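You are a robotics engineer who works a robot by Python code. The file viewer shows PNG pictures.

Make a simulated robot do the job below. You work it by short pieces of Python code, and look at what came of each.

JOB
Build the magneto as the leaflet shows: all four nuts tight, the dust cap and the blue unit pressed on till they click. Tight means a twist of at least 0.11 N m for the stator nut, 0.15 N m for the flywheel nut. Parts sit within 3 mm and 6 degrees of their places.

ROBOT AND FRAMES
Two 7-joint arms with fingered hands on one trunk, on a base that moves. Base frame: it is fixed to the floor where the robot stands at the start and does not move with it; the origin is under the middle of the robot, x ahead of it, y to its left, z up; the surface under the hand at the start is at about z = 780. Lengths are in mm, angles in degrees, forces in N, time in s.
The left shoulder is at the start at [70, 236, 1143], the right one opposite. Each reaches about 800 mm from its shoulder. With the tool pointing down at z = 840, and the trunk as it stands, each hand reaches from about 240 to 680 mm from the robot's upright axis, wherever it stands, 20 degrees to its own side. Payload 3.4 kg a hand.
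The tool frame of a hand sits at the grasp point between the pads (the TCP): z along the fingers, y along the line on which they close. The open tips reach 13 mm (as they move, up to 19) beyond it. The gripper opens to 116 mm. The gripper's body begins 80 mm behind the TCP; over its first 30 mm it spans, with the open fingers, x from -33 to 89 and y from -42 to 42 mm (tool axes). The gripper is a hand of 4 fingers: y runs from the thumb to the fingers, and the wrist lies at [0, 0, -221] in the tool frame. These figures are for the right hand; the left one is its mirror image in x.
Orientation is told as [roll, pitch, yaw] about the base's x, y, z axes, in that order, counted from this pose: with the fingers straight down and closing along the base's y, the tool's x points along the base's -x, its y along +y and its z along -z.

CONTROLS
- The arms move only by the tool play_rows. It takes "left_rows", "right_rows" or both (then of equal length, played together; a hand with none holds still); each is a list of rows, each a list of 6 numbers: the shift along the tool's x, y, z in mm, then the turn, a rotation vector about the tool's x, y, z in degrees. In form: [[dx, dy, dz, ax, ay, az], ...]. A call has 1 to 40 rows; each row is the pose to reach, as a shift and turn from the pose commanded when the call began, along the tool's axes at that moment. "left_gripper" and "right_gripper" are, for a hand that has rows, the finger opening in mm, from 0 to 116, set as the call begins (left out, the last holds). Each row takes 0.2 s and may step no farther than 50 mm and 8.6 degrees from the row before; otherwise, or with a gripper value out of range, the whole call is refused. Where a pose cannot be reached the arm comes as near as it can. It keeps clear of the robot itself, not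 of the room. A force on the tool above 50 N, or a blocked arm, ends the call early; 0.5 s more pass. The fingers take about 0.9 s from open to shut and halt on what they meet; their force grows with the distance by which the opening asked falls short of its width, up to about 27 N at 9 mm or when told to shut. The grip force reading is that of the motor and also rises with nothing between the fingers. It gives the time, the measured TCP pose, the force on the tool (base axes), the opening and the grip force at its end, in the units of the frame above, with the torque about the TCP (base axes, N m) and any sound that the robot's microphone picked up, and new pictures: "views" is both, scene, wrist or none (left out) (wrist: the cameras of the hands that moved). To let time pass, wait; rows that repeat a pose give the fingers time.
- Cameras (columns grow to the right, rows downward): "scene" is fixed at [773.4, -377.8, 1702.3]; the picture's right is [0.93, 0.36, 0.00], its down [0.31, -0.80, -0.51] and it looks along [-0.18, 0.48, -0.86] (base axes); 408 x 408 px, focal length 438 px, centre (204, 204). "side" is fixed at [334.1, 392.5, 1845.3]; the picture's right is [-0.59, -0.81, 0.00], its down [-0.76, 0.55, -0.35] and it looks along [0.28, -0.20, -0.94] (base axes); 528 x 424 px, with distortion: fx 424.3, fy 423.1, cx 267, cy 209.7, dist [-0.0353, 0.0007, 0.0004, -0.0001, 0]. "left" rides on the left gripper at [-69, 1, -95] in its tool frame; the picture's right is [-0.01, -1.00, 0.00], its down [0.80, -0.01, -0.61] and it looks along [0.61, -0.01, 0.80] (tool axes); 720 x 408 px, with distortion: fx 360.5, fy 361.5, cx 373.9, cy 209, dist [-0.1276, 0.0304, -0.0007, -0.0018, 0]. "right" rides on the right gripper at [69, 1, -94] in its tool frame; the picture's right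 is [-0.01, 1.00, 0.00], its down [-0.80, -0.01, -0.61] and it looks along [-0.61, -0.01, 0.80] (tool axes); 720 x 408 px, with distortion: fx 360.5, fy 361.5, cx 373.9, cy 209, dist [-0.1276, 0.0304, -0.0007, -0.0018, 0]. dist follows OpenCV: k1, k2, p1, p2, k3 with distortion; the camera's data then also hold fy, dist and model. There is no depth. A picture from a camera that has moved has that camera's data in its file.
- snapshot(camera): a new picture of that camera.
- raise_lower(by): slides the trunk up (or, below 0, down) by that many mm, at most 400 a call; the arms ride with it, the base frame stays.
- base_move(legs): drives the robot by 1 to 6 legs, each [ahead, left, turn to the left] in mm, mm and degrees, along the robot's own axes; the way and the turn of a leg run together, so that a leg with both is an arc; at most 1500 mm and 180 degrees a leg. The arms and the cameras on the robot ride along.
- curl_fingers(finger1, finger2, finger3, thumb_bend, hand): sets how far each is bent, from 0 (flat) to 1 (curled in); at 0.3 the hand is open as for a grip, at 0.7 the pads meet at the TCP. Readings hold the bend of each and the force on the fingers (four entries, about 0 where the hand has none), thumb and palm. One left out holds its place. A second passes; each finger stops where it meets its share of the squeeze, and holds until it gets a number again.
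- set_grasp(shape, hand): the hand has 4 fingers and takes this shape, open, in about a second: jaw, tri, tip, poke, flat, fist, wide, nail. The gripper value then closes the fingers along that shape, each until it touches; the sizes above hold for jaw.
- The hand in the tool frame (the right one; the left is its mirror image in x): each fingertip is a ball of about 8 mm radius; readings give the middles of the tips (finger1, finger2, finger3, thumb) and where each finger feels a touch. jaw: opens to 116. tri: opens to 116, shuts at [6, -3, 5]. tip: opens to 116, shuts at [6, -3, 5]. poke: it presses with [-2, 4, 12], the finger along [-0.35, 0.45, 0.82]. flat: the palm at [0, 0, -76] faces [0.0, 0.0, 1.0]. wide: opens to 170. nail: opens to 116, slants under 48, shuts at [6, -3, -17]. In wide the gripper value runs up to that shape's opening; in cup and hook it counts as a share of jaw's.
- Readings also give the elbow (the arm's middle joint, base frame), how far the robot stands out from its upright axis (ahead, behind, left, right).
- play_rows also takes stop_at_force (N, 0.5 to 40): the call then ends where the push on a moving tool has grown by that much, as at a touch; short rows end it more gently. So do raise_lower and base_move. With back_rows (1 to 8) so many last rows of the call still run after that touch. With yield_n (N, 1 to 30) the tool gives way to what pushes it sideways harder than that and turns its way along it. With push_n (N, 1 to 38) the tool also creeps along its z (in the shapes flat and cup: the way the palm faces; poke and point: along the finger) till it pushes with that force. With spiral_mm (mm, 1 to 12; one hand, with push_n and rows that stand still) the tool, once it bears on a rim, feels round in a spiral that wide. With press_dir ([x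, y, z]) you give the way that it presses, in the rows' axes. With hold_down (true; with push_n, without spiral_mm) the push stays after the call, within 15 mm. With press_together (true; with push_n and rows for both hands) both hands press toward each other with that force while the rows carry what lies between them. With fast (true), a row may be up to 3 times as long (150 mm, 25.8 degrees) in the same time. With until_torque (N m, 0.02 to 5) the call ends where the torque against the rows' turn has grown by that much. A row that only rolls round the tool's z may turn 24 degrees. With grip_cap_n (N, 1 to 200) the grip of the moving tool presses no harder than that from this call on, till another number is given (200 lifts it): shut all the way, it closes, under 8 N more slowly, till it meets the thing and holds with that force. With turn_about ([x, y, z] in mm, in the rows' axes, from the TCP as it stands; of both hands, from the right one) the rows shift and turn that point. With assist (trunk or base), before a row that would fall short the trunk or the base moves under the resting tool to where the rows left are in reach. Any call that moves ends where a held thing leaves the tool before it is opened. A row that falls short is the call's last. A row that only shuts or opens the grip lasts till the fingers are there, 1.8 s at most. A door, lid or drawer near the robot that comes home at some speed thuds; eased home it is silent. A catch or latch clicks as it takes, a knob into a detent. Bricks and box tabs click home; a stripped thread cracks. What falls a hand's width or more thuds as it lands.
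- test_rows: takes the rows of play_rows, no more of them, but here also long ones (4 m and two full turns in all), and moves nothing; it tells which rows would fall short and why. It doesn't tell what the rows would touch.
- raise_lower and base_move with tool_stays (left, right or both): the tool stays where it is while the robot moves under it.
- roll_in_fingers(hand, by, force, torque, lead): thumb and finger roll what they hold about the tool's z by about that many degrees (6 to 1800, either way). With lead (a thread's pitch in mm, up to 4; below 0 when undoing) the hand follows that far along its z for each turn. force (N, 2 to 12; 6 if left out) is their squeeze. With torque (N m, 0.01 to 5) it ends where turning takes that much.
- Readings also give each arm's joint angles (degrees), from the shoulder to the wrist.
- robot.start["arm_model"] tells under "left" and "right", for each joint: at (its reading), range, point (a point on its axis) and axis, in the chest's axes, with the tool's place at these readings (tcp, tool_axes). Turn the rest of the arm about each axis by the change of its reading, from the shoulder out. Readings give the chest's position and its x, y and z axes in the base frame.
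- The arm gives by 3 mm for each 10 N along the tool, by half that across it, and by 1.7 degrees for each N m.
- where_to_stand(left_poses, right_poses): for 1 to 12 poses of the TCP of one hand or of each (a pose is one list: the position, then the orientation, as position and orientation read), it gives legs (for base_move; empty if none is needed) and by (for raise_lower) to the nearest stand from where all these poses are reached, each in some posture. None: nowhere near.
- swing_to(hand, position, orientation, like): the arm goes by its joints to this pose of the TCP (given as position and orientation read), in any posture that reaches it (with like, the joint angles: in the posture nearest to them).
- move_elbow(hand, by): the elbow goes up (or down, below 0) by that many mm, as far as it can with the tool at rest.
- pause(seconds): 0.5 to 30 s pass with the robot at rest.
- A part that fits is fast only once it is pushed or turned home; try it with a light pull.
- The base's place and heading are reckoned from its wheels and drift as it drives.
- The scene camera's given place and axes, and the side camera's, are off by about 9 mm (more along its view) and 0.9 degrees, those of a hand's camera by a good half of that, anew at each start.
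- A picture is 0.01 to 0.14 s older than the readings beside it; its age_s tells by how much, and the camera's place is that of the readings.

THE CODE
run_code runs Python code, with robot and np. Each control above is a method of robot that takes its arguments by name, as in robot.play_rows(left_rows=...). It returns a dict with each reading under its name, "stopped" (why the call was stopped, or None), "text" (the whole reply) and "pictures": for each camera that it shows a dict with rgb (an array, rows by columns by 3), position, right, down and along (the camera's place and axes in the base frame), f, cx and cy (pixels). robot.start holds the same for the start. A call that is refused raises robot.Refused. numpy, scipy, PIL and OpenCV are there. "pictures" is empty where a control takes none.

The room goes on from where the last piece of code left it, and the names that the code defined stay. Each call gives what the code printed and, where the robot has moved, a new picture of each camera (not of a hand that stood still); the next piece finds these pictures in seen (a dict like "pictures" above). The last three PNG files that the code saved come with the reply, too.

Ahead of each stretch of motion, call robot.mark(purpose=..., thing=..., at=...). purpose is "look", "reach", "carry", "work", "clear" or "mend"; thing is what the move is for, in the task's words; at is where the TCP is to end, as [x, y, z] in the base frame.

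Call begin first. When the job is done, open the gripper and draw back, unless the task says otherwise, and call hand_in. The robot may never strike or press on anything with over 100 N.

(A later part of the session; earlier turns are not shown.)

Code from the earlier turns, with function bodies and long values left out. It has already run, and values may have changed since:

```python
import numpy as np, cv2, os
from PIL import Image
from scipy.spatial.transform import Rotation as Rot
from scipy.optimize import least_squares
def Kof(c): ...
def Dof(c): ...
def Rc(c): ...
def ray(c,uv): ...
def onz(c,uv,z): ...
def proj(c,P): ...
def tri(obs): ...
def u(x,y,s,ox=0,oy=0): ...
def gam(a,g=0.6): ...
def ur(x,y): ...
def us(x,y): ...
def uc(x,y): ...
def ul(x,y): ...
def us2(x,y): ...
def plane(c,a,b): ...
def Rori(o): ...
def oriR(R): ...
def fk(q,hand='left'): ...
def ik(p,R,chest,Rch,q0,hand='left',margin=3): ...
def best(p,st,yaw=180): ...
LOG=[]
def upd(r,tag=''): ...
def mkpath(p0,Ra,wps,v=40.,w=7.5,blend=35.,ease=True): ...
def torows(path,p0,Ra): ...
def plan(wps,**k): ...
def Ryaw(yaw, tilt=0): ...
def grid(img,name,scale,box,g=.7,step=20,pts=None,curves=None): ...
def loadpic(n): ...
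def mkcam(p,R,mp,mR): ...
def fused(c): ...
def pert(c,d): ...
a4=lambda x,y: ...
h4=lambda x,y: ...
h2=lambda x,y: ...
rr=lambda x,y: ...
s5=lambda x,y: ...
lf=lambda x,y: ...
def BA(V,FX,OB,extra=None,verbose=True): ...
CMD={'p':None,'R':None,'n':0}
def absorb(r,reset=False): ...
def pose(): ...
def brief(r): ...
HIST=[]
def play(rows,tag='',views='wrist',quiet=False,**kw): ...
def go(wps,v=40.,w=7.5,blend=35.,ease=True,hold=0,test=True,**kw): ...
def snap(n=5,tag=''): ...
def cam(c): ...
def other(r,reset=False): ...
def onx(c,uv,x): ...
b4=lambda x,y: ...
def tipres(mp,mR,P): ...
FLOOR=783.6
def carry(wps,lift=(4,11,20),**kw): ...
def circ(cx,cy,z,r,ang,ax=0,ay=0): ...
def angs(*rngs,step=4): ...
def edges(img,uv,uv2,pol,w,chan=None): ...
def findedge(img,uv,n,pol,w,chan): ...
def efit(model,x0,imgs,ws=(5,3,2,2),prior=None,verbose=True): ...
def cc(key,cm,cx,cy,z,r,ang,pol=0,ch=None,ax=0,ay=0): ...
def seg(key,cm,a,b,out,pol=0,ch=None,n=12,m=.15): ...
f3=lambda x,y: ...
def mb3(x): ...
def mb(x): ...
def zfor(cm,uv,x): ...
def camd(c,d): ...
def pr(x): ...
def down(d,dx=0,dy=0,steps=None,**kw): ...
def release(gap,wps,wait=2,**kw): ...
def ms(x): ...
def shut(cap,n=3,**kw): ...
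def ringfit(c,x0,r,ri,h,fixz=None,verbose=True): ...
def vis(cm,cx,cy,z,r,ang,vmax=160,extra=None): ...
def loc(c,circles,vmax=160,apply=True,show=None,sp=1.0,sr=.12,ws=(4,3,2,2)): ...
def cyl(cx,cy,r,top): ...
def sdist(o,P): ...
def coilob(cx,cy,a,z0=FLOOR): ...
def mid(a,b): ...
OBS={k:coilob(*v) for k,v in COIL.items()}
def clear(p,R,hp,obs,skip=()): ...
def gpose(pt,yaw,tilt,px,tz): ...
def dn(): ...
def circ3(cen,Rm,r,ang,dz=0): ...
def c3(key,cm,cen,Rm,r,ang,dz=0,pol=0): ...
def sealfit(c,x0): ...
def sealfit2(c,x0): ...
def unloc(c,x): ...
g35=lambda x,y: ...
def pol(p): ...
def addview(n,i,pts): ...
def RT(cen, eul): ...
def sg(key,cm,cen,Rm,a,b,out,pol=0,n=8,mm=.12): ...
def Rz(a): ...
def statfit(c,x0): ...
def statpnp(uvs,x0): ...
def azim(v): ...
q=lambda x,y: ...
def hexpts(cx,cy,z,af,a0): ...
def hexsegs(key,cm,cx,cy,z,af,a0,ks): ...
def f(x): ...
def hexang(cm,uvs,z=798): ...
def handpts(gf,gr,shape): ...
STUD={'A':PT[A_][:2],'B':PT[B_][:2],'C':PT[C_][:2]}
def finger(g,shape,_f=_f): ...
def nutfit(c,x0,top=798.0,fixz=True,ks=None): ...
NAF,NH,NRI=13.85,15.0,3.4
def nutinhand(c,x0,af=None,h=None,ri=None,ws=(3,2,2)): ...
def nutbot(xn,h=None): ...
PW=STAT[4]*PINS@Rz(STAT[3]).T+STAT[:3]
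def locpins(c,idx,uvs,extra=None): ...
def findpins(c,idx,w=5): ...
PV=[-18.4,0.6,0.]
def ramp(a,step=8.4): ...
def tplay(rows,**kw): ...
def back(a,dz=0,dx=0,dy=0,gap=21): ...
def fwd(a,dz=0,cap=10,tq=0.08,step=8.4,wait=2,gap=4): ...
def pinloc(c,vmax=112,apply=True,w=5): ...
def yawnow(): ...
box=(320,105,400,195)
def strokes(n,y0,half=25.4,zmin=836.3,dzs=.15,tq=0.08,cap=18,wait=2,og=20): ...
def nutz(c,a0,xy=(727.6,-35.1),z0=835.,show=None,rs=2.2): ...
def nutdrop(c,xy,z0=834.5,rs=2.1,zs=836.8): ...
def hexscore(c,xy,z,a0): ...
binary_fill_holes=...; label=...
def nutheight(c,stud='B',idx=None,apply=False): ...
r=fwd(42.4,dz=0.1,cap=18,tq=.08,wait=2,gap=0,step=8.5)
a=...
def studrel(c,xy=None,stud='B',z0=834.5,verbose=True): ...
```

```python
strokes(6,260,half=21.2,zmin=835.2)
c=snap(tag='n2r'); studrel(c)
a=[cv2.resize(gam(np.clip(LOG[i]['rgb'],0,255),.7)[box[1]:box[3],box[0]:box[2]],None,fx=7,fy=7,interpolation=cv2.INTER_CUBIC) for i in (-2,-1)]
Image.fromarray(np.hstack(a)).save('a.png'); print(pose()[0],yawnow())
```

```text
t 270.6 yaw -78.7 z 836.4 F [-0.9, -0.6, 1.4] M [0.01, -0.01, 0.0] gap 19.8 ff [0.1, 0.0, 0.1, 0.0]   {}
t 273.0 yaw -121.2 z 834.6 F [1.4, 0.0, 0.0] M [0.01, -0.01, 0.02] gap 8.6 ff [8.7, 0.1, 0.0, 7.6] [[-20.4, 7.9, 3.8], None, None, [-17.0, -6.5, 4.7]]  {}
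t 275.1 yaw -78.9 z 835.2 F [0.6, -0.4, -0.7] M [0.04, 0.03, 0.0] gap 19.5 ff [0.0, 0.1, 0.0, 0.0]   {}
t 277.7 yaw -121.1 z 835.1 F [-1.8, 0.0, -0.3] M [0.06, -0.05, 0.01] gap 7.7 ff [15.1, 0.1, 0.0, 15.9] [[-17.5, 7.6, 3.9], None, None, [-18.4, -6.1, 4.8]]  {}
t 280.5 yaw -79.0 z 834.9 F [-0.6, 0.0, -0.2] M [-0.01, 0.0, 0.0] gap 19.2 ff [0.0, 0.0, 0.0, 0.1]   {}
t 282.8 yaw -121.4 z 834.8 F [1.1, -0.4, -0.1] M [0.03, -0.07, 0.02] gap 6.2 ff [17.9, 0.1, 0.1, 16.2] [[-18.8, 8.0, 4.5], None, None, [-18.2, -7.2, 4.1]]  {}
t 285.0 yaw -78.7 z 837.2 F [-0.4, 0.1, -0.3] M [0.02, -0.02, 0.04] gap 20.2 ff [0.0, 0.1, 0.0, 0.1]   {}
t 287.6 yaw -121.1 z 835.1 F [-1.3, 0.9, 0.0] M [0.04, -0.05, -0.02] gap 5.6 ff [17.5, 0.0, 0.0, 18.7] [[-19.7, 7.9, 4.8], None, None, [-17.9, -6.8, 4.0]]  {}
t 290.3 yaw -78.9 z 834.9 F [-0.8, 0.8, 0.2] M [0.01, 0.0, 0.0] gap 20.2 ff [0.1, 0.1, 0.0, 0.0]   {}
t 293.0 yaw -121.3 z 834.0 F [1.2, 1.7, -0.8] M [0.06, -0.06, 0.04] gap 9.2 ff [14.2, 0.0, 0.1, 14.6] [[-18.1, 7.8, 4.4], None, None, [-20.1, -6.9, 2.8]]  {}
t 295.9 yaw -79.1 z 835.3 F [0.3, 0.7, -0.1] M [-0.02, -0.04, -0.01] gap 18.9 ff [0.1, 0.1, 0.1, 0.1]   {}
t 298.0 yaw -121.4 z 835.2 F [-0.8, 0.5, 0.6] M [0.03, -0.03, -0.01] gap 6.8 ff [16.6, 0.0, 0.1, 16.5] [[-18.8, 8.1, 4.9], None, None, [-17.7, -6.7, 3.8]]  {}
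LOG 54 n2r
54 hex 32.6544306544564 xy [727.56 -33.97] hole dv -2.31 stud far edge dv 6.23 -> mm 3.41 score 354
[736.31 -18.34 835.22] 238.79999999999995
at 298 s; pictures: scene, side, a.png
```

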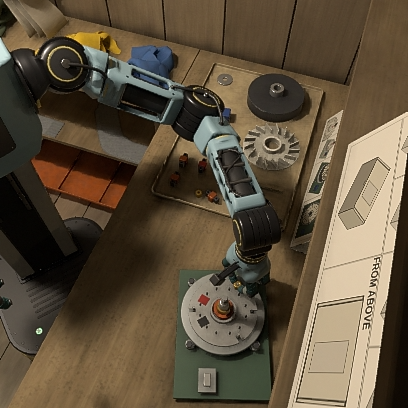

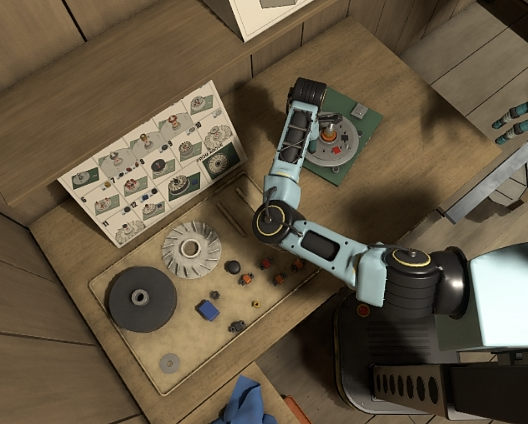

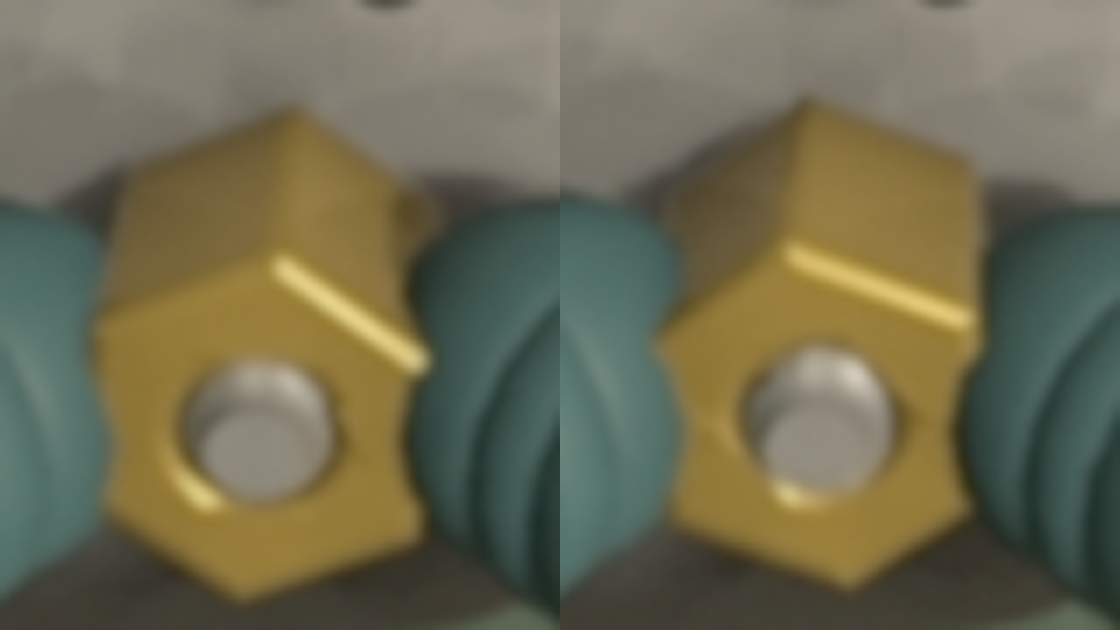

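```python
strokes(4,260,half=21.2,zmin=835.2,tq=.07)
c=snap(tag='n2s'); studrel(c)
a=[cv2.resize(gam(np.clip(LOG[i]['rgb'],0,255),.7)[box[1]:box[3],box[0]:box[2]],None,fx=7,fy=7,interpolation=cv2.INTER_CUBIC) for i in (-2,-1)]
Image.fromarray(np.hstack(a)).save('a.png'); print(pose()[0],yawnow())
```

```text
t 300.1 yaw -78.9 z 835.0 F [-0.3, -0.9, 0.4] M [-0.02, 0.0, -0.03] gap 19.4 ff [0.1, 0.1, 0.0, 0.0]   {}
t 302.3 yaw -121.5 z 834.4 F [-1.2, 1.9, 0.2] M [0.06, -0.02, -0.02] gap 6.9 ff [14.6, 0.0, 0.0, 16.2] [[-18.1, 8.3, 4.6], None, None, [-20.4, -6.3, 4.8]]  {}
t 304.7 yaw -78.8 z 834.7 F [-0.1, -0.2, 0.4] M [0.02, -0.01, -0.03] gap 22.2 ff [0.1, 0.0, 0.0, 0.1]   {}
t 307.2 yaw -121.4 z 835.1 F [1.3, -0.6, -0.1] M [0.03, -0.03, 0.03] gap 8.8 ff [15.7, 0.0, 0.0, 14.2] [[-18.6, 8.8, 4.0], None, None, [-17.3, -7.9, 3.3]]  {}
t 309.3 yaw -78.7 z 835.0 F [-0.9, 0.9, -1.2] M [0.02, 0.02, 0.0] gap 15.9 ff [0.2, 0.0, 0.0, 0.9] [None, None, None, [-18.8, -8.1, 2.8]]  {}
t 311.2 yaw -121.2 z 835.2 F [2.6, -1.1, -0.2] M [0.05, -0.06, 0.09] gap 11.4 ff [14.7, 0.0, 0.0, 11.4] [[-17.8, 6.0, 2.7], None, None, [-19.3, -6.5, 3.0]]  {}
t 313.4 yaw -79.0 z 836.4 F [-1.6, 0.1, -0.2] M [0.01, 0.0, -0.03] gap 13.9 ff [0.2, 0.2, 0.1, 1.2] [None, None, None, [-18.0, -5.7, 2.8]]  {}
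t 315.9 yaw -120.9 z 833.6 F [1.3, -1.7, 0.2] M [-0.01, 0.0, 0.05] gap 11.4 ff [16.1, 0.0, 0.1, 14.0] [[-18.5, 7.1, 4.1], None, None, [-19.1, -7.5, 2.0]] stopped in row 7 (left hand): the torque grew by the amount asked; the commanded pose is now the measured one {}
STOP 3
LOG 55 n2s
55 hex 32.70611034059121 xy [727.05 -33.83] hole dv -1.64 stud far edge dv 7.3 -> mm 4.0 score 448
[736.23 -18.29 835.22] 239.09999667856485
at 316 s; pictures: scene, left, side, a.png
```

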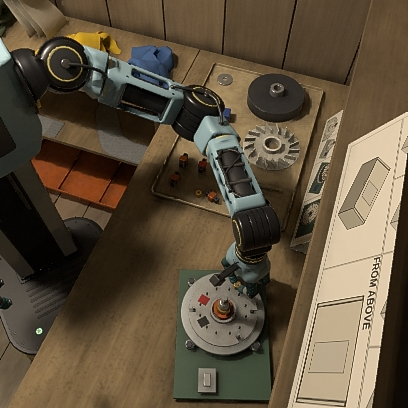

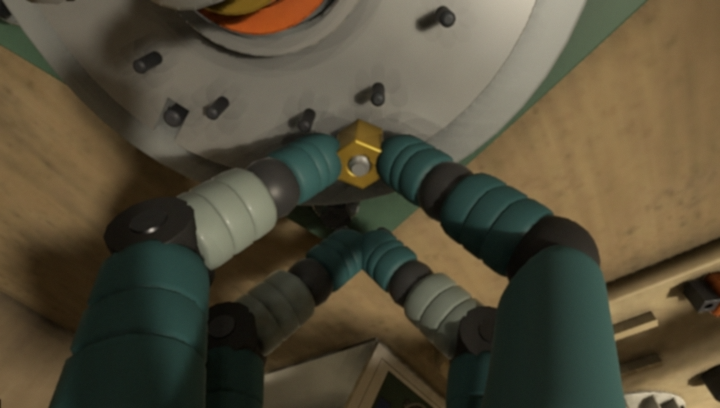

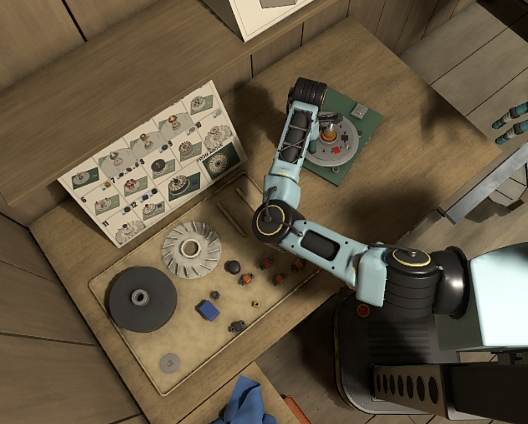

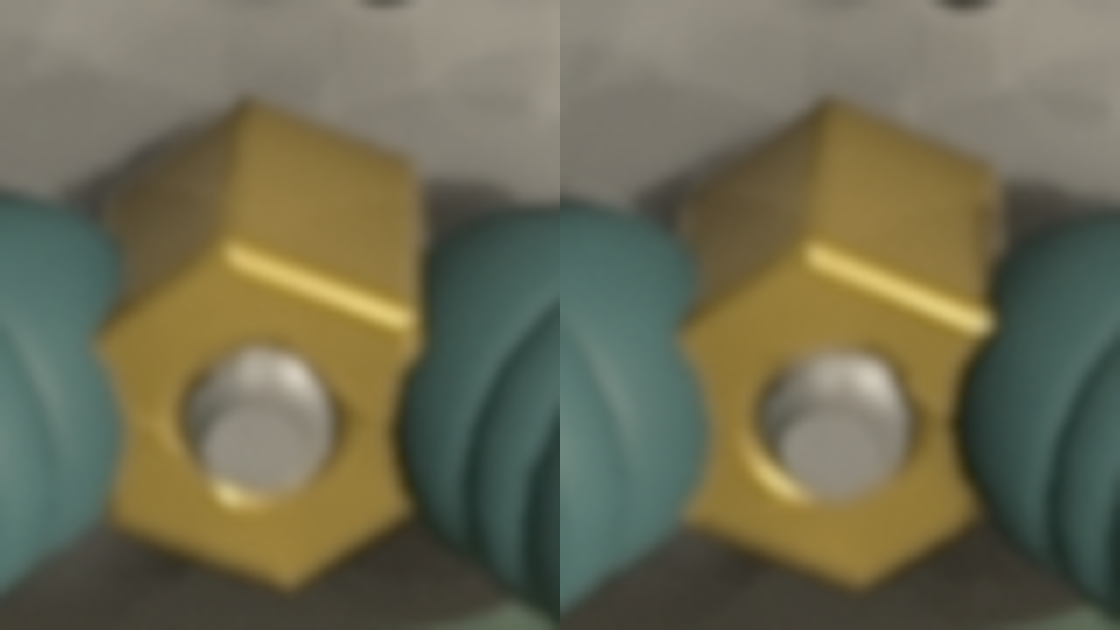

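```python
for h in HIST[-6:]:
    r=h[3]; print(r['clock'],r['left_finger_gap'],r['left_bend'],r['left_fingertips'],r.get('left_touch'),r['left_grasp_force'])
r=robot.pause(seconds=0.8); print(r['text'][:900])
grid(LOG[55]['rgb'],'a.png',4,(230,60,490,230))
```

```text
304.7 22.2 [0.63, 0.64, 0.63, 0.62] [[-19.3, 17.9, 3.9], [19.1, 17.7, 4.8], [19.2, -18.2, 4.5], [-19.2, -17.8, 4.7]] None 0.0
307.2 8.8 [0.67, 0.72, 0.71, 0.65] [[-18.8, 12.8, 4.1], [19.1, 5.0, 4.2], [19.4, -5.4, 4.2], [-18.3, -12.1, 3.0]] [[-18.6, 8.8, 4.0], None, None, [-17.3, -7.9, 3.3]] 18.4
309.3 15.9 [0.65, 0.69, 0.69, 0.63] [[-18.7, 16.3, 4.4], [18.4, 10.1, 5.5], [19.2, -9.2, 4.2], [-17.9, -14.7, 2.9]] [None, None, None, [-18.8, -8.1, 2.8]] 0.1
311.2 11.4 [0.68, 0.72, 0.72, 0.65] [[-18.8, 11.8, 2.5], [19.1, 4.9, 4.0], [18.9, -5.0, 2.8], [-18.9, -13.6, 2.6]] [[-17.8, 6.0, 2.7], None, None, [-19.3, -6.5, 3.0]] 17.8
313.4 13.9 [0.65, 0.7, 0.7, 0.65] [[-18.7, 16.0, 4.1], [18.7, 9.2, 3.6], [18.8, -8.7, 4.0], [-18.9, -13.6, 2.6]] [None, None, None, [-18.0, -5.7, 2.8]] 0.2
315.9 11.4 [0.68, 0.72, 0.71, 0.65] [[-18.9, 12.0, 4.0], [19.0, 4.0, 2.8], [19.6, -6.1, 2.5], [-19.3, -11.6, 1.7]] [[-18.5, 7.1, 4.1], None, None, [-19.1, -7.5, 2.0]] 18.1
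clock: 316.8
left_position: [735.3, -17.9, 833.7]
left_orientation: [0.7, 0.0, -120.8]
left_ft_force: [0.2, -2.6, 0.2]
left_mean force: [0.8, -2.28, -0.21]
left_moment: [-0.01, 0.0, 0.05]
left_finger_gap: 11.4
left_grasp_force: 17.8
left_shape: tip
left_bend: [0.68, 0.72, 0.71, 0.65]
left_finger forces: [15.8, 0.0, 0.0, 0.0, 14.1, 0.1]
left_fingertips: [[-18.9, 12.0, 4.0], [19.0, 4.0, 2.8], [19.6, -6.1, 2.5], [-19.3, -11.6, 1.7]]
left_touch: [[-19.9, 6.9, 3.6], -, -, [-19.0, -6.6, 2.3]]
left_joint angles: [42.7, 53.3, -37.1, 85.3, 62.5, -97.8, 22.9]
left_elbow: [533.7, 212.0, 1025.2]
right_position: [377.6, -325.4, 1075.7]
right_orientation: [0.0, 0.1, -36.4]
right_ft_force: [-0.1, -0.7, -0.6]
right_mean force: [0.27, -0.26, 0.03]
right_moment: [-0.03, -0.02, 0.01]
right_finger_gap: 116.1
right_grasp_force: 0.0
right_shape: jaw
right_bend: [0.3, 0.3, 0.3, 0.3]
right_finger forces: [0.0,
at 317 s; pictures: scene, side, a.png
```

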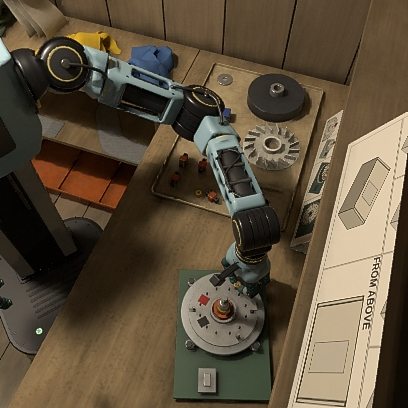

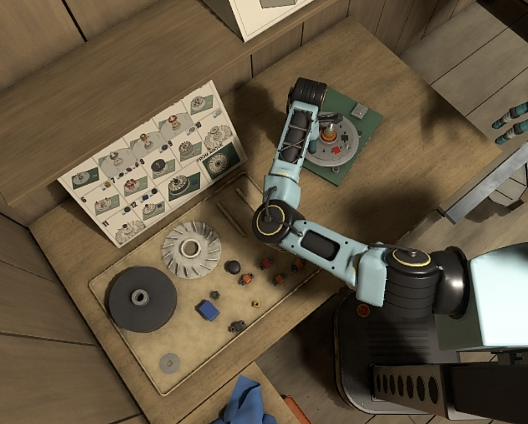

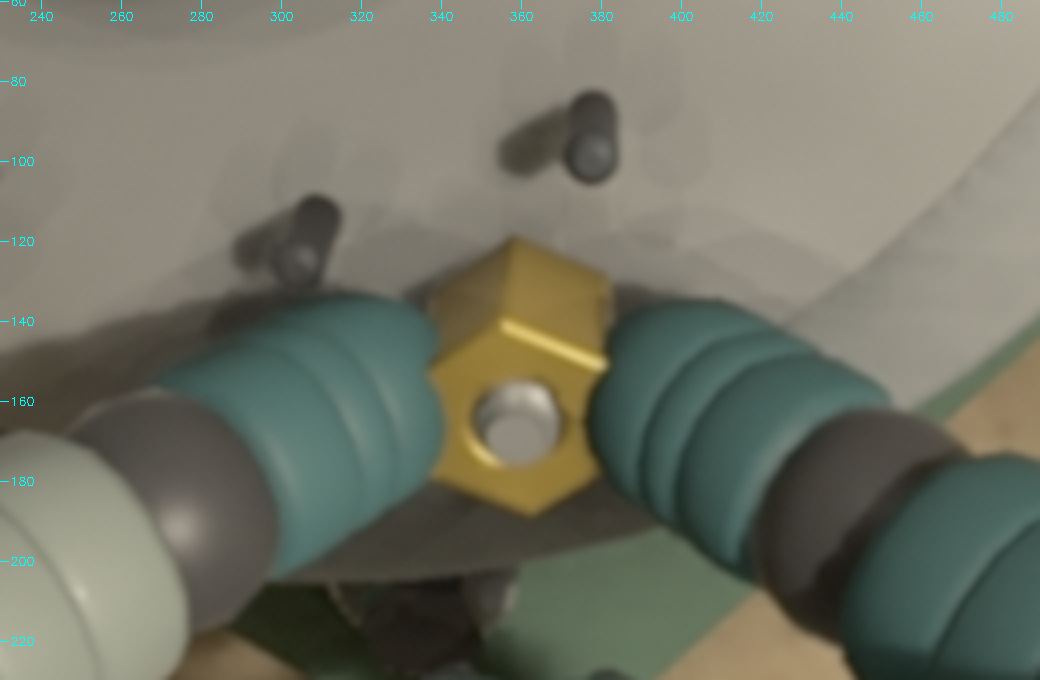

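```python
def nuttq(r):
    R=Rori(r['left_orientation']); rv=R@np.array(PV)/1000; F=np.array(r.get('left_mean force',r['left_ft_force'])); M=np.array(r['left_moment'])
    t=M[2]-np.cross(rv,F)[2]; print('  nut twist',round(t,3),'F tool',(R.T@F).round(1),'tips',r['left_fingertips'][0],r['left_fingertips'][3]); return t
def back2(a,dz=0,dx=0,dy=0,gap=21,wait=2):
    fr=[.16,.5,.84,1] if abs(a)>30 else [.5,1]
    return tplay([[0,0,0,0,0,0]]*wait+[[dx*t,dy*t,dz*t,0,0,-a*t] for t in fr],left_gripper=gap,fast=True)
CMD['p'][2]=834.5
r=back2(37,dz=1.0,dx=-.4)
r=tplay([[0,0,0,0,0,0]]*3,left_gripper=0,grip_cap_n=24); nuttq(r)
r=tplay([[0,0,0,0,0,t] for t in ramp(32,4)]+[[0,0,0,0,0,32]]*2,until_torque=.15); nuttq(r)
c=snap(tag='n2t'); studrel(c)
a=[cv2.resize(gam(np.clip(LOG[i]['rgb'],0,255),.7)[box[1]:box[3],box[0]:box[2]],None,fx=7,fy=7,interpolation=cv2.INTER_CUBIC) for i in (-2,-1)]
Image.fromarray(np.hstack(a)).save('a.png'); print(pose()[0],yawnow())
```

```text
t 319.1 yaw -84.1 z 833.7 F [0.9, 0.1, 0.4] M [-0.02, -0.01, 0.02] gap 21.6 ff [0.0, 0.1, 0.0, 0.0]   {}
t 320.4 yaw -84.2 z 834.0 F [1.4, 1.0, 0.0] M [-0.01, -0.01, 0.01] gap 7.2 ff [6.3, 0.0, 0.0, 5.1] [[-19.7, 7.9, 5.6], None, None, [-19.2, -8.6, 4.8]]  {}
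  nut twist 0.009 F tool [-0.   0.  -0.1] tips [-19.4, 13.7, 4.9] [-18.3, -14.0, 4.0]
t 322.6 yaw -115.6 z 833.6 F [5.2, 7.5, -0.4] M [0.04, -0.06, 0.02] gap 8.0 ff [20.7, 0.0, 0.1, 18.7] [[-20.7, 7.4, 3.4], None, None, [-20.4, -6.8, 1.9]]  {}
  nut twist -0.013 F tool [10.   1.5  0.1] tips [-18.6, 11.3, 3.4] [-18.2, -11.2, 2.6]
LOG 56 n2t
56 hex 5.640749484376075 xy [724.95 -38.08] hole dv -1.56 stud far edge dv 8.04 -> mm 4.44 score 408
[734.59 -17.92 833.5 ] 244.09999217012626
at 323 s; pictures: scene, left, side, a.png
```

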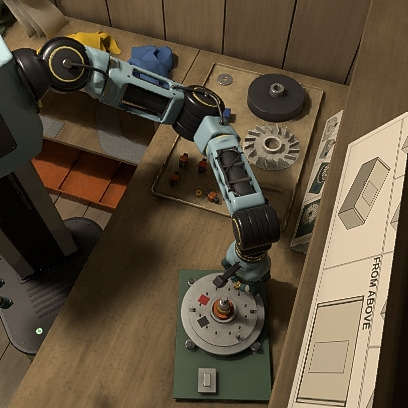

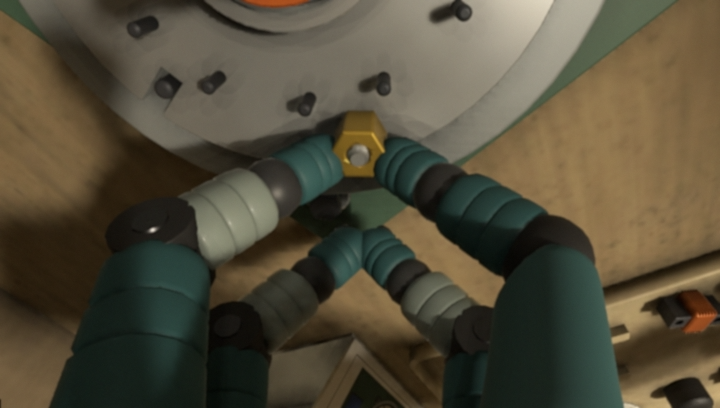

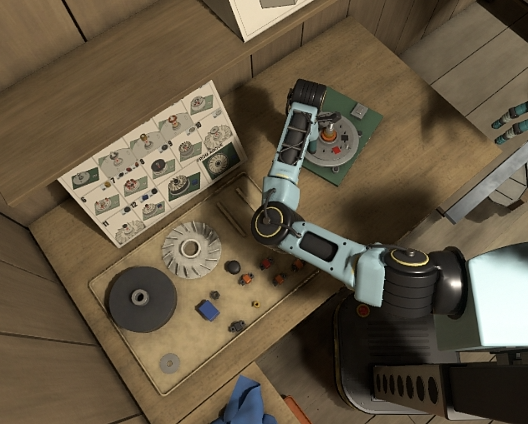

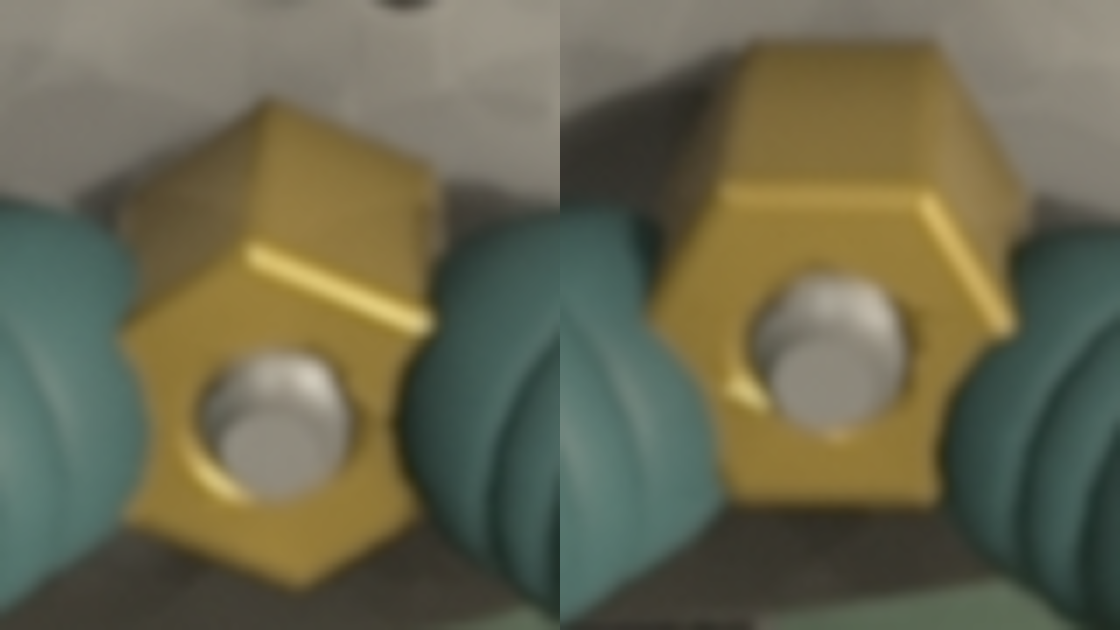

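```python
def hexang(c,z0=833.5):
    im=c['rgb'].astype(np.float32); cm=cam(c); m=(im[...,0]-im[...,2])/(im[...,0]+im[...,2]+1); X0,Y0=305,85
    sub=m[Y0:215,X0:415]>.3; L,n=label(sub); s=L==np.argmax(np.bincount(L.ravel())[1:])+1; f=binary_fill_holes(s)
    rows_=np.nonzero(f.any(1))[0]; vt,vb=rows_.min(),rows_.max(); uc=np.nonzero(f)[1].mean()
    cols=np.arange(int(uc)-13,int(uc)+14); 
    # sub-pixel upper and lower outline
    def edge(col,up):
        v=np.nonzero(f[:,col])[0]; i=v.min() if up else v.max(); j=i-1 if up else i+1; a,b=m[Y0+i,X0+col],m[Y0+j,X0+col]
        return Y0+i+(j-i)*np.clip((a-.3)/(a-b+1e-6),0,1)
    top=np.array([edge(k,True) for k in cols]); bot=np.array([edge(k,False) for k in cols]); U=cols+X0
    p0=onz(cm,(uc+X0,vb+Y0-23),z0)
    def outl(x):
        T=proj(cm,np.array(hexpts(x[0],x[1],z0,NAF,x[2]))); B=proj(cm,np.array(hexpts(x[0],x[1],z0-x[3],NAF,x[2])))
        def env(P,fn):
            o=[]
            for k in range(6):
                a,b=P[k],P[(k+1)%6]; t=(U-a[0])/(b[0]-a[0]+1e-9); o.append(np.where((t>=0)&(t<=1),a[1]+t*(b[1]-a[1]),np.nan))
            return np.nan_to_num(fn(np.array(o),0),nan=0)
        return np.r_[env(B,np.nanmin)-top,env(T,np.nanmax)-bot,(x[3]-NH)*.5,(proj(cm,[x[0],x[1],z0])[0][0]-uc-X0)*.5]
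    best=min((least_squares(outl,[p0[0],p0[1],a,NH],loss='soft_l1',f_scale=.5) for a in (0,15,30,45)),key=lambda r:r.cost)
    x=best.x; p,R=c['pe'],c['Re']; nt=R.T@(np.array([x[0],x[1],z0])-p)
    return (x[2]-90)%60,nt,best.cost
import warnings; warnings.filterwarnings('ignore')
for i in range(45,57):
    a,nt,co=hexang(LOG[i]); print(i,'aligned yaw mod60',round(a,1),'delta',round((oriR(LOG[i]['Re'])[2]-a+30)%60-30,1),nt,round(co,1))
```

```text
45 aligned yaw mod60 59.8 delta 2.5 [-14.8    6.     2.48] 2.0
46 aligned yaw mod60 1.4 delta -12.9 [-14.99   0.86   4.82] 2.6
47 aligned yaw mod60 4.6 delta -16.1 [-15.62   0.68   4.22] 2.7
48 aligned yaw mod60 0.6 delta -12.2 [-15.46   1.21   4.22] 2.4
49 aligned yaw mod60 13.5 delta -10.0 [-15.88   1.07   4.02] 1.7
50 aligned yaw mod60 58.9 delta -4.3 [-16.09   1.16   3.28] 1.4
51 aligned yaw mod60 44.3 delta 10.3 [-17.08   0.63   2.83] 1.7
52 aligned yaw mod60 47.9 delta 8.1 [-18.01   1.14   2.53] 1.1
53 aligned yaw mod60 51.1 delta 7.7 [-16.34   0.87   1.73] 1.5
54 aligned yaw mod60 7.5 delta -8.7 [-17.04   0.75   1.73] 0.8
55 aligned yaw mod60 5.4 delta -6.3 [-17.06   0.02   1.73] 1.3
56 aligned yaw mod60 34.6 delta 29.5 [-21.46   0.35   0.02] 0.9
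at 323 s; pictures: none, as the robot has not moved
```

```python
def qsnap(tag,n=2):
    import io,contextlib
    with contextlib.redirect_stdout(io.StringIO()): return snap(n,tag)
def pickstart(psi,y0,half,lo=-18,hi=14):
    for s in np.arange(y0+half,y0-half+14,-.5):
        d=(s-psi+30)%60-30
        if lo<=d<=hi: return s,d
    return y0+half,(y0+half-psi+30)%60-30
def strokes2(n,y0,half=21,cap=14,tq=.09,dz=0,dx=0,zmin=0,dzs=0):
    for i in range(n):
        psi,nt,co=hexang(LOG[-1]); s,d=pickstart(psi,y0,half)
        a=(s-yawnow()+180)%360-180
        if a>3: back2(a,dz=dz,dx=dx,gap=21,wait=1); dz=dx=0
        st=(yawnow()-(y0-half)+180)%360-180
        r=fwd(st,dz=min(dzs,max(0,CMD['p'][2]-zmin)),cap=cap,tq=tq,wait=2,gap=0,step=8.5); t=nuttq(r)
        c=qsnap('s'); psi2,nt,co=hexang(c); lag=(psi2-(psi-st)+30)%60-30
        print('  LOG',c['i'],'stroke',round(st),'d0',round(d),'lag',round(lag),'nut',nt.round(1))
        if r['stopped'] or t>.06: print('STOP',i); return True
    return False
strokes2(3,260,dz=-.5)
studrel(LOG[-1])
a=[cv2.resize(gam(np.clip(LOG[i]['rgb'],0,255),.7)[box[1]:box[3],box[0]:box[2]],None,fx=7,fy=7,interpolation=cv2.INTER_CUBIC) for i in (-2,-1)]
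Image.fromarray(np.hstack(a)).save('a.png'); print(pose()[0],yawnow())
```

```text
t 325.3 yaw -79.0 z 835.0 F [-0.1, 0.0, 0.3] M [0.0, -0.02, 0.0] gap 20.6 ff [0.0, 0.0, 0.0, 0.0]   {}
t 327.6 yaw -121.0 z 834.3 F [-1.9, 1.1, 0.0] M [0.02, -0.02, -0.03] gap 5.2 ff [13.6, 0.0, 0.1, 15.8] [[-17.8, 8.1, 3.8], None, None, [-19.4, -5.2, 5.0]]  {}
  nut twist 0.01 F tool [-0.  -2.2 -0. ] tips [-19.5, 12.9, 4.7] [-18.6, -10.9, 3.7]
  LOG 57 stroke 42 d0 6 lag 5 nut [-17.6   0.8   0.5]
t 329.9 yaw -79.1 z 834.2 F [0.8, 0.8, 0.6] M [0.03, 0.0, 0.03] gap 22.8 ff [0.1, 0.0, 0.0, 0.1]   {}
t 332.3 yaw -121.2 z 833.9 F [-0.7, -1.5, -0.1] M [0.04, -0.02, -0.01] gap 7.8 ff [10.3, 0.1, 0.0, 11.3] [[-20.3, 7.8, 4.2], None, None, [-16.3, -6.3, 4.1]]  {}
  nut twist -0.012 F tool [-1.6  0.2  0.1] tips [-19.9, 13.6, 3.1] [-18.7, -11.7, 3.7]
  LOG 58 stroke 42 d0 -16 lag -1 nut [-17.    0.4   0.5]
t 334.1 yaw -92.0 z 833.7 F [0.6, -0.1, 0.7] M [-0.01, -0.03, -0.03] gap 22.0 ff [0.0, 0.0, 0.0, 0.0]   {}
t 336.3 yaw -120.9 z 835.0 F [0.5, -0.9, 0.4] M [0.04, 0.01, 0.05] gap 7.6 ff [12.6, 0.0, 0.0, 11.7] [[-19.1, 7.0, 4.5], None, None, [-20.0, -7.5, 4.3]]  {}
  nut twist 0.034 F tool [-0.5  0.9 -0.4] tips [-19.5, 12.4, 4.1] [-19.7, -12.5, 4.0]
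  LOG 59 stroke 29 d0 14 lag 13 nut [-17.5   0.4   0.5]
59 hex 26.180839063480384 xy [726.9  -34.52] hole dv -1.57 stud far edge dv 7.91 -> mm 4.26 score 317
[736.05 -18.65 834.  ] 239.0000079575241
at 336 s; pictures: scene, left, side, a.png
```

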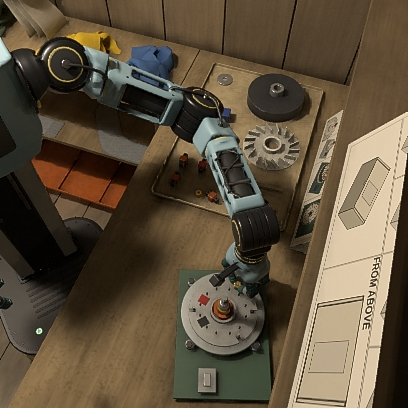

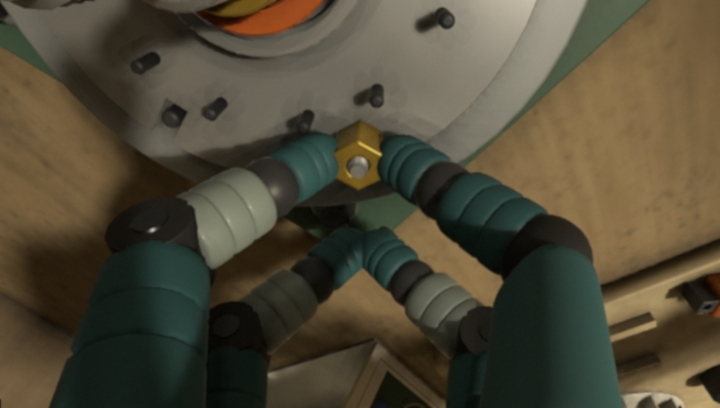

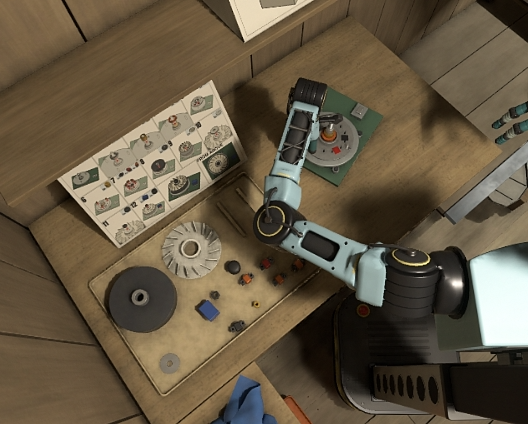

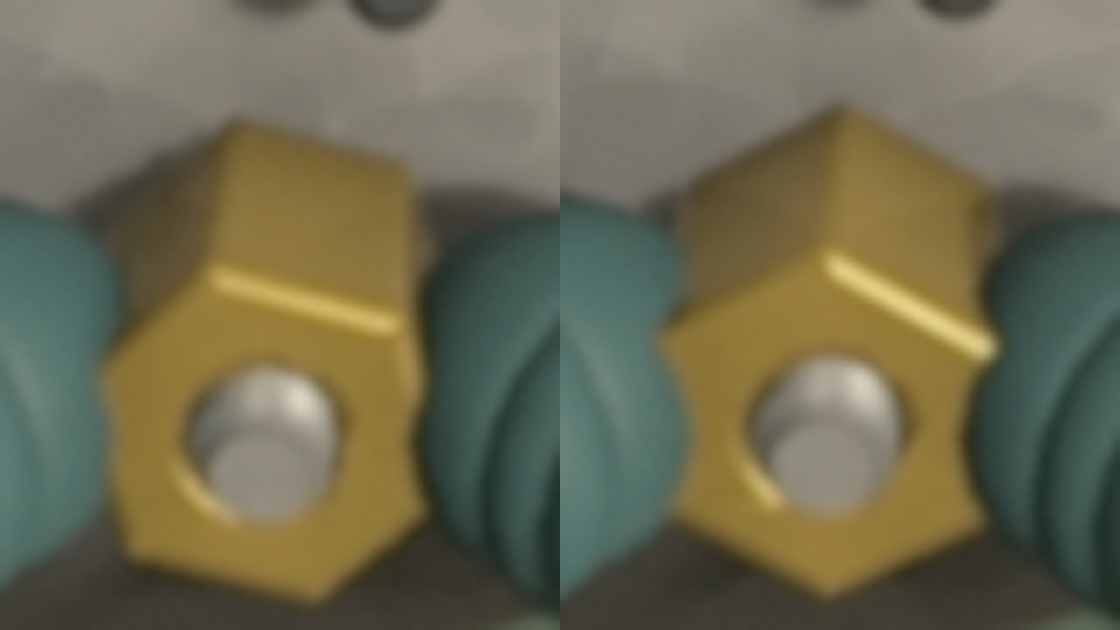

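```python
def pinned(i,idx):
    c=dict(LOG[i]); uv=findpins(c,idx,6); x=locpins(c,idx,uv)
    c['pe']=c['pe']+x[:3]; c['Re']=Rot.from_rotvec(np.radians(x[3:])).as_matrix()@c['Re']; return c
ca=pinned(47,[7,8,9,10]); cb=pinned(50,[5,6,8,9]); cc_=pinned(45,[5,6,8,9]); cd=pinned(59,[5,6,8,9])
obs=[(ca,(310+288/6-.4,100+380/6-.4)),(cb,(320+248/7-.4,105+425/7-.4)),(cc_,(320+140/7-.4,105+445/7-.4)),(cd,(320+265/7-.4,105+470/7-.4))]
r=least_squares(lambda x:np.concatenate([proj(cam(c),x)[0]-uv for c,uv in obs]),[727.6,-35,837]); print(r.x,r.fun.round(1))
sx=r.x
for c in (cc_,ca,cb,cd):
    psi,nt,co=hexang(c); p=c['pe']+c['Re']@nt; cm=cam(c); uv=proj(cm,p)[0]
    zs=np.arange(825,845,.1); P=proj(cm,np.array([[sx[0],sx[1],z] for z in zs])); print(c['i'],c['pe'],'nut top z',np.interp(uv[1],P[:,1],zs).round(2))
print([ (h[3]['clock'],[l for l in h[3]['text'].split('\n') if 'sound' in l or 'heard' in l or 'click' in l]) for h in HIST if any(w in h[3].get('text','') for w in ('sound','heard','click','crack','thud'))])
```

```text
loc [-0.2   0.3   0.18  0.03 -0.04  0.1 ] 0.7
loc [-0.93  0.41  0.29 -0.02 -0.02  0.1 ] 0.4
loc [ 0.    0.   -0.    0.    0.02 -0.04] 0.2
loc [-0.08  0.43 -0.29 -0.02 -0.03  0.14] 0.2
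[727.13 -34.14 835.84] [ 0.  -0.   0.1  0.2  0.4  0.2 -0.4 -0.4]
45 [730.46 -15.86 835.9 ] nut top z 838.19
47 [720.69 -16.82 837.88] nut top z 838.42
50 [736.53 -18.63 837.05] nut top z 837.15
59 [735.97 -18.23 833.71] nut top z 834.34
[]
at 336 s; pictures: none, as the robot has not moved
```

```python
STUD['B']=np.array([727.3,-34.5])
strokes2(4,260,tq=.1)
a=[cv2.resize(gam(np.clip(LOG[i]['rgb'],0,255),.7)[box[1]:box[3],box[0]:box[2]],None,fx=7,fy=7,interpolation=cv2.INTER_CUBIC) for i in (59,-1)]
Image.fromarray(np.hstack(a)).save('a.png'); print(pose()[0],yawnow())
```

```text
t 338.5 yaw -79.1 z 834.7 F [0.5, 0.3, 0.2] M [0.0, 0.01, 0.0] gap 21.0 ff [0.0, 0.0, 0.0, 0.0]   {}
t 341.5 yaw -121.0 z 834.1 F [-2.1, 0.6, -2.1] M [0.02, -0.01, 0.0] gap 7.2 ff [10.6, 0.0, 0.1, 12.6] [[-19.7, 8.3, 4.0], None, None, [-16.9, -6.7, 4.1]]  {}
  nut twist 0.039 F tool [-0.6 -2.1  2.1] tips [-19.2, 13.7, 3.5] [-19.1, -12.5, 4.3]
  LOG 60 stroke 42 d0 -17 lag 0 nut [-17.4   0.7   0.5]
t 343.8 yaw -90.7 z 836.9 F [0.4, 0.3, -0.7] M [-0.02, -0.01, 0.03] gap 21.7 ff [0.1, 0.0, 0.0, 0.1]   {}
t 346.0 yaw -121.2 z 835.1 F [-1.0, -0.9, -0.4] M [-0.02, 0.01, -0.01] gap 7.5 ff [12.3, 0.0, 0.0, 12.3] [[-18.6, 7.2, 3.2], None, None, [-19.3, -6.5, 4.2]]  {}
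  nut twist -0.002 F tool [-1.3 -0.4  0.4] tips [-18.4, 13.6, 4.5] [-19.5, -12.1, 4.3]
  LOG 61 stroke 30 d0 14 lag 9 nut [-18.4   0.6   0.5]
t 348.7 yaw -79.2 z 834.3 F [-0.3, -0.1, 0.1] M [-0.04, 0.0, 0.02] gap 23.4 ff [0.0, 0.0, 0.1, 0.0]   {}
t 351.3 yaw -121.0 z 833.5 F [-1.9, -1.0, -0.7] M [-0.01, 0.0, -0.01] gap 6.9 ff [8.0, 0.0, 0.0, 7.2] [[-18.8, 9.7, 4.9], None, None, [-19.3, -6.0, 4.7]]  {}
  nut twist 0.012 F tool [-1.8 -1.1  0.7] tips [-19.1, 14.1, 4.6] [-19.2, -12.6, 5.1]
  LOG 62 stroke 42 d0 -13 lag 21 nut [-17.5   0.7   0.5]
t 353.4 yaw -79.4 z 833.7 F [-0.6, -0.1, 0.5] M [0.01, -0.04, -0.06] gap 21.5 ff [0.0, 0.0, 0.0, 0.1]   {}
t 356.1 yaw -120.8 z 834.4 F [-0.5, -1.1, -0.2] M [0.03, 0.0, 0.15] gap 6.1 ff [12.6, 0.1, 0.1, 12.4] [[-20.0, 10.2, 5.5], None, None, [-17.4, -6.6, 4.9]] stopped in row 7 (left hand): the torque grew by the amount asked; the commanded pose is now the measured one {}
  nut twist 0.148 F tool [-1.2  0.1  0.2] tips [-18.5, 12.8, 4.2] [-20.0, -11.9, 5.1]
  LOG 63 stroke 42 d0 8 lag -29 nut [-17.    0.1   0.5]
STOP 3
[736.   -18.62 834.  ] 239.19999680524376
at 356 s; pictures: scene, side, a.png
```

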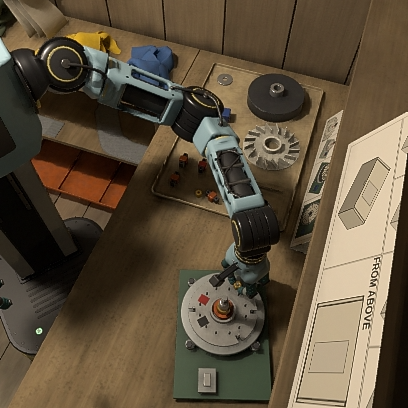

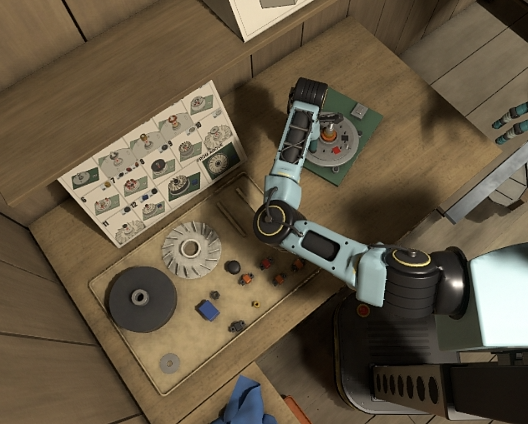

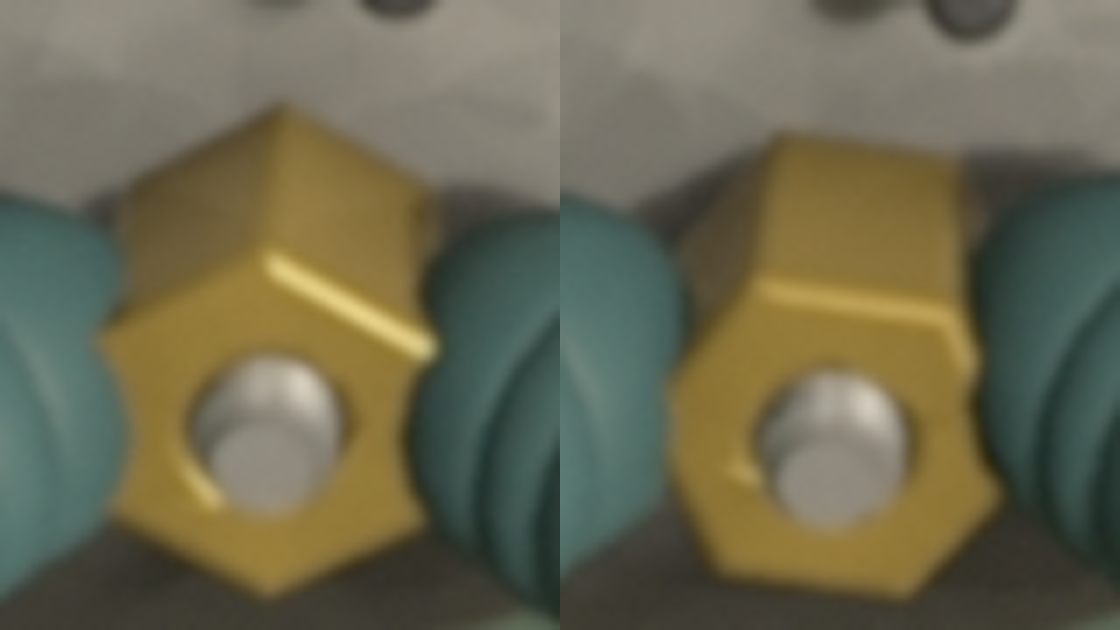

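```python
r=tplay([[0,0,0,0,0,0]]*2+[[0,0,0,0,0,1.5],[0,0,0,0,0,3],[0,0,0,0,0,3],[0,0,0,0,0,3]],left_gripper=0,grip_cap_n=19,until_torque=.07); nuttq(r)
c=qsnap('n2u'); print(hexang(LOG[-2])[0],hexang(c)[0])
```

```text
t 357.9 yaw -123.2 z 833.9 F [-2.6, -1.3, -0.9] M [0.01, -0.04, 0.2] gap 6.9 ff [21.7, 0.0, 0.0, 22.3] [[-19.0, 10.3, 5.5], None, None, [-17.3, -6.7, 4.0]]  {}
  nut twist 0.217 F tool [-2.8 -0.8  0.2] tips [-19.1, 13.4, 3.5] [-20.9, -12.4, 4.5]
21.710503140346212 21.499527204196447
at 358 s; pictures: scene, side
```

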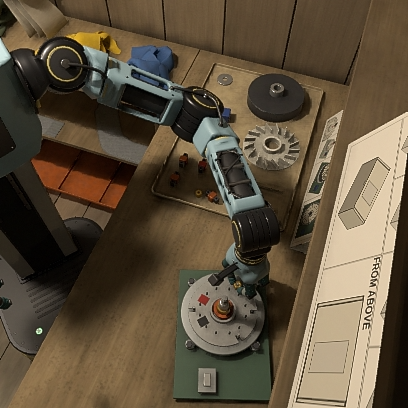

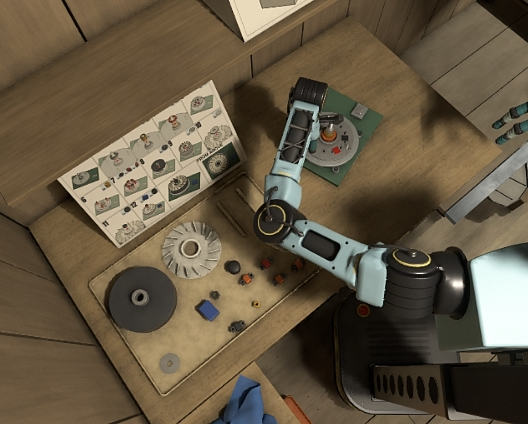

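```python
for h in HIST:
    if str(h[0]).startswith('n2'):
        r=h[3]; print(h[0],len(h[1]),h[2],r['clock'],r['left_position'],r['left_orientation'],r['left_finger_gap'],r['left_finger forces'],r['stopped'])
print(OBS.keys()); print(OBS.get('nut1'),OBS.get('nut3'))
OBS.pop('nut2',None)
hp=handpts([22,10,0],[22,10,0],'tip')
for nm,xy,na in (('nut1',(467.4,330.4),56.6),('nut3',(557.7,168.6),25.9)):
    for px in (-19,19):
        o=[]
        for k in range(6):
            for d in (-8,0,8):
                yaw=(na-90+60*k+d)%360; p,R=gpose([*xy,FLOOR+11.5],yaw,0,px,4.5); o.append((round(yaw),d,clear(p,R,hp,OBS,skip=(nm,))))
        print(nm,px,[x for x in o if x[2][0]>0.5])
```

```text
n2a 13 {'left_gripper': 23} 138.4 [596.2, 249.2, 821.0] [0.1, 0.0, -79.0] 21.5 [0.0, 0.0, 0.0, 0.0, 0.0, 0.1] None
n2b 6 {'stop_at_force': 3} 140.1 [595.7, 250.7, 797.7] [0.1, 0.0, -79.0] 21.5 [0.0, 0.0, 0.1, 0.0, 0.0, 0.0] None
n2c 1 {'left_gripper': 4, 'grip_cap_n': 12} 141.4 [595.5, 250.5, 797.6] [0.1, 0.0, -79.0] 9.2 [11.3, 0.1, 0.0, 0.0, 11.2, 0.0] None
n2d 14 {} 144.8 [728.8, -17.0, 874.9] [-0.1, -0.1, -100.4] 9.4 [10.9, 0.0, 0.1, 0.0, 10.9, 0.0] None
n2e 16 {'stop_at_force': 2.5} 148.2 [730.7, -15.0, 842.0] [0.0, -0.1, -100.4] 8.8 [10.2, 0.0, 0.0, 0.0, 11.1, 0.0] None
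n2f 5 {'push_n': 3} 149.6 [730.4, -15.6, 836.5] [0.0, -0.1, -100.4] 8.7 [10.8, 0.0, 0.1, 0.0, 10.7, 0.1] None
n2g 5 {'push_n': 3} 150.7 [730.6, -15.6, 836.1] [0.0, -0.2, -100.4] 8.7 [10.7, 0.1, 0.0, 0.0, 11.8, 0.0] None
n2i 2 {} 161.3 [731.3, -16.4, 836.3] [0.2, -0.2, -117.9] 3.4 [9.2, 0.1, 0.0, 0.0, 15.5, 0.0] None
dict_keys(['black', 'c1', 'c2', 'red', 'c3', 'c4', 'nut1', 'nut2', 'nut3', 'bnut', 'blue', 'cap', 'wash', 'fly', 'fan', 'rim', 'green', 'plate', 'battens', 'pins'])
[('c', np.float64(467.2777037361661), np.float64(329.8842382816842), 8, 798.2)] [('c', np.float64(557.365907221581), np.float64(169.1006346274981), 8, 798.2)]
nut1 -19 [(139, -8, (2.5, 'c3')), (147, 0, (5.1, 'c3')), (155, 8, (5.7, 'c3')), (199, -8, (3.0, 'c3')), (207, 0, (1.9, 'c3')), (215, 8, (4.4, 'c3'))]
nut1 19 [(319, -8, (2.5, 'c3')), (327, 0, (5.1, 'c3')), (335, 8, (5.7, 'c3')), (19, -8, (3.0, 'c3')), (27, 0, (1.9, 'c3')), (35, 8, (4.4, 'c3'))]
nut3 -19 [(348, -8, (0.9, 'rim')), (244, 8, (0.7, 'c4'))]
nut3 19 [(64, 8, (0.7, 'c4')), (168, -8, (0.9, 'rim'))]
at 358 s; pictures: none, as the robot has not moved
```

```python
def tst(wps):
    p0,Ra=pose(); P=[(p0,Ra)]+wps; rows=[]
    path=mkpath(p0,Ra,wps,v=120,w=22,ease=False); rows=torows(path,p0,Ra)
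    t=robot.test_rows(left_rows=rows)['text']; print(len(rows),t[:600])
p0,R0=pose()
h1=gpose([467.3,330.1,824-4.5],150,0,-18.6,4.5); g1=gpose([467.3,330.1,FLOOR+11],150,0,-18.6,4.5)
tst([(p0+[0,0,25],R0),(h1[0]+[30,-40,25],h1[1]),h1,g1])
tst([(p0+[0,0,70],R0)]+[gpose([*STUD['C'],z],y,0,-18.6,4.5) for z,y in ((900,140),(830,140),(830,200),(830,80))])
tst([(p0+[0,0,70],R0)]+[gpose([*STUD['A'],z],y,0,19,4.5) for z,y in ((900,200),(830,200),(830,260),(830,140))])
```

```text
8 every row is in reach
left fingertips at the last pose, as now bent (base frame): [[462.0, 341.0, 792.0], [431.0, 316.0, 793.0], [435.0, 308.0, 793.0], [474.0, 319.0, 792.0]]
16 every row is in reach
left fingertips at the last pose, as now bent (base frame): [[772.0, -123.0, 831.0], [738.0, -103.0, 832.0], [732.0, -110.0, 832.0], [756.0, -142.0, 831.0]]
17 left hand would fall short: row 16 (row 16: joint 6, 7 at its end (1 is at the shoulder); short by 3.0 mm and 9.0 degrees; another posture of the arm reaches the last pose; with assist the robot looks for a place from which the rows are in reach)
left fingertips at the last pose, as now bent (base frame): [[694.0, -92.0, 831.0], [660.0, -111.0, 832.0], [663.0, -120.0, 832.0], [702.0, -115.0, 831.0]]
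at 358 s; pictures: scene, side
```

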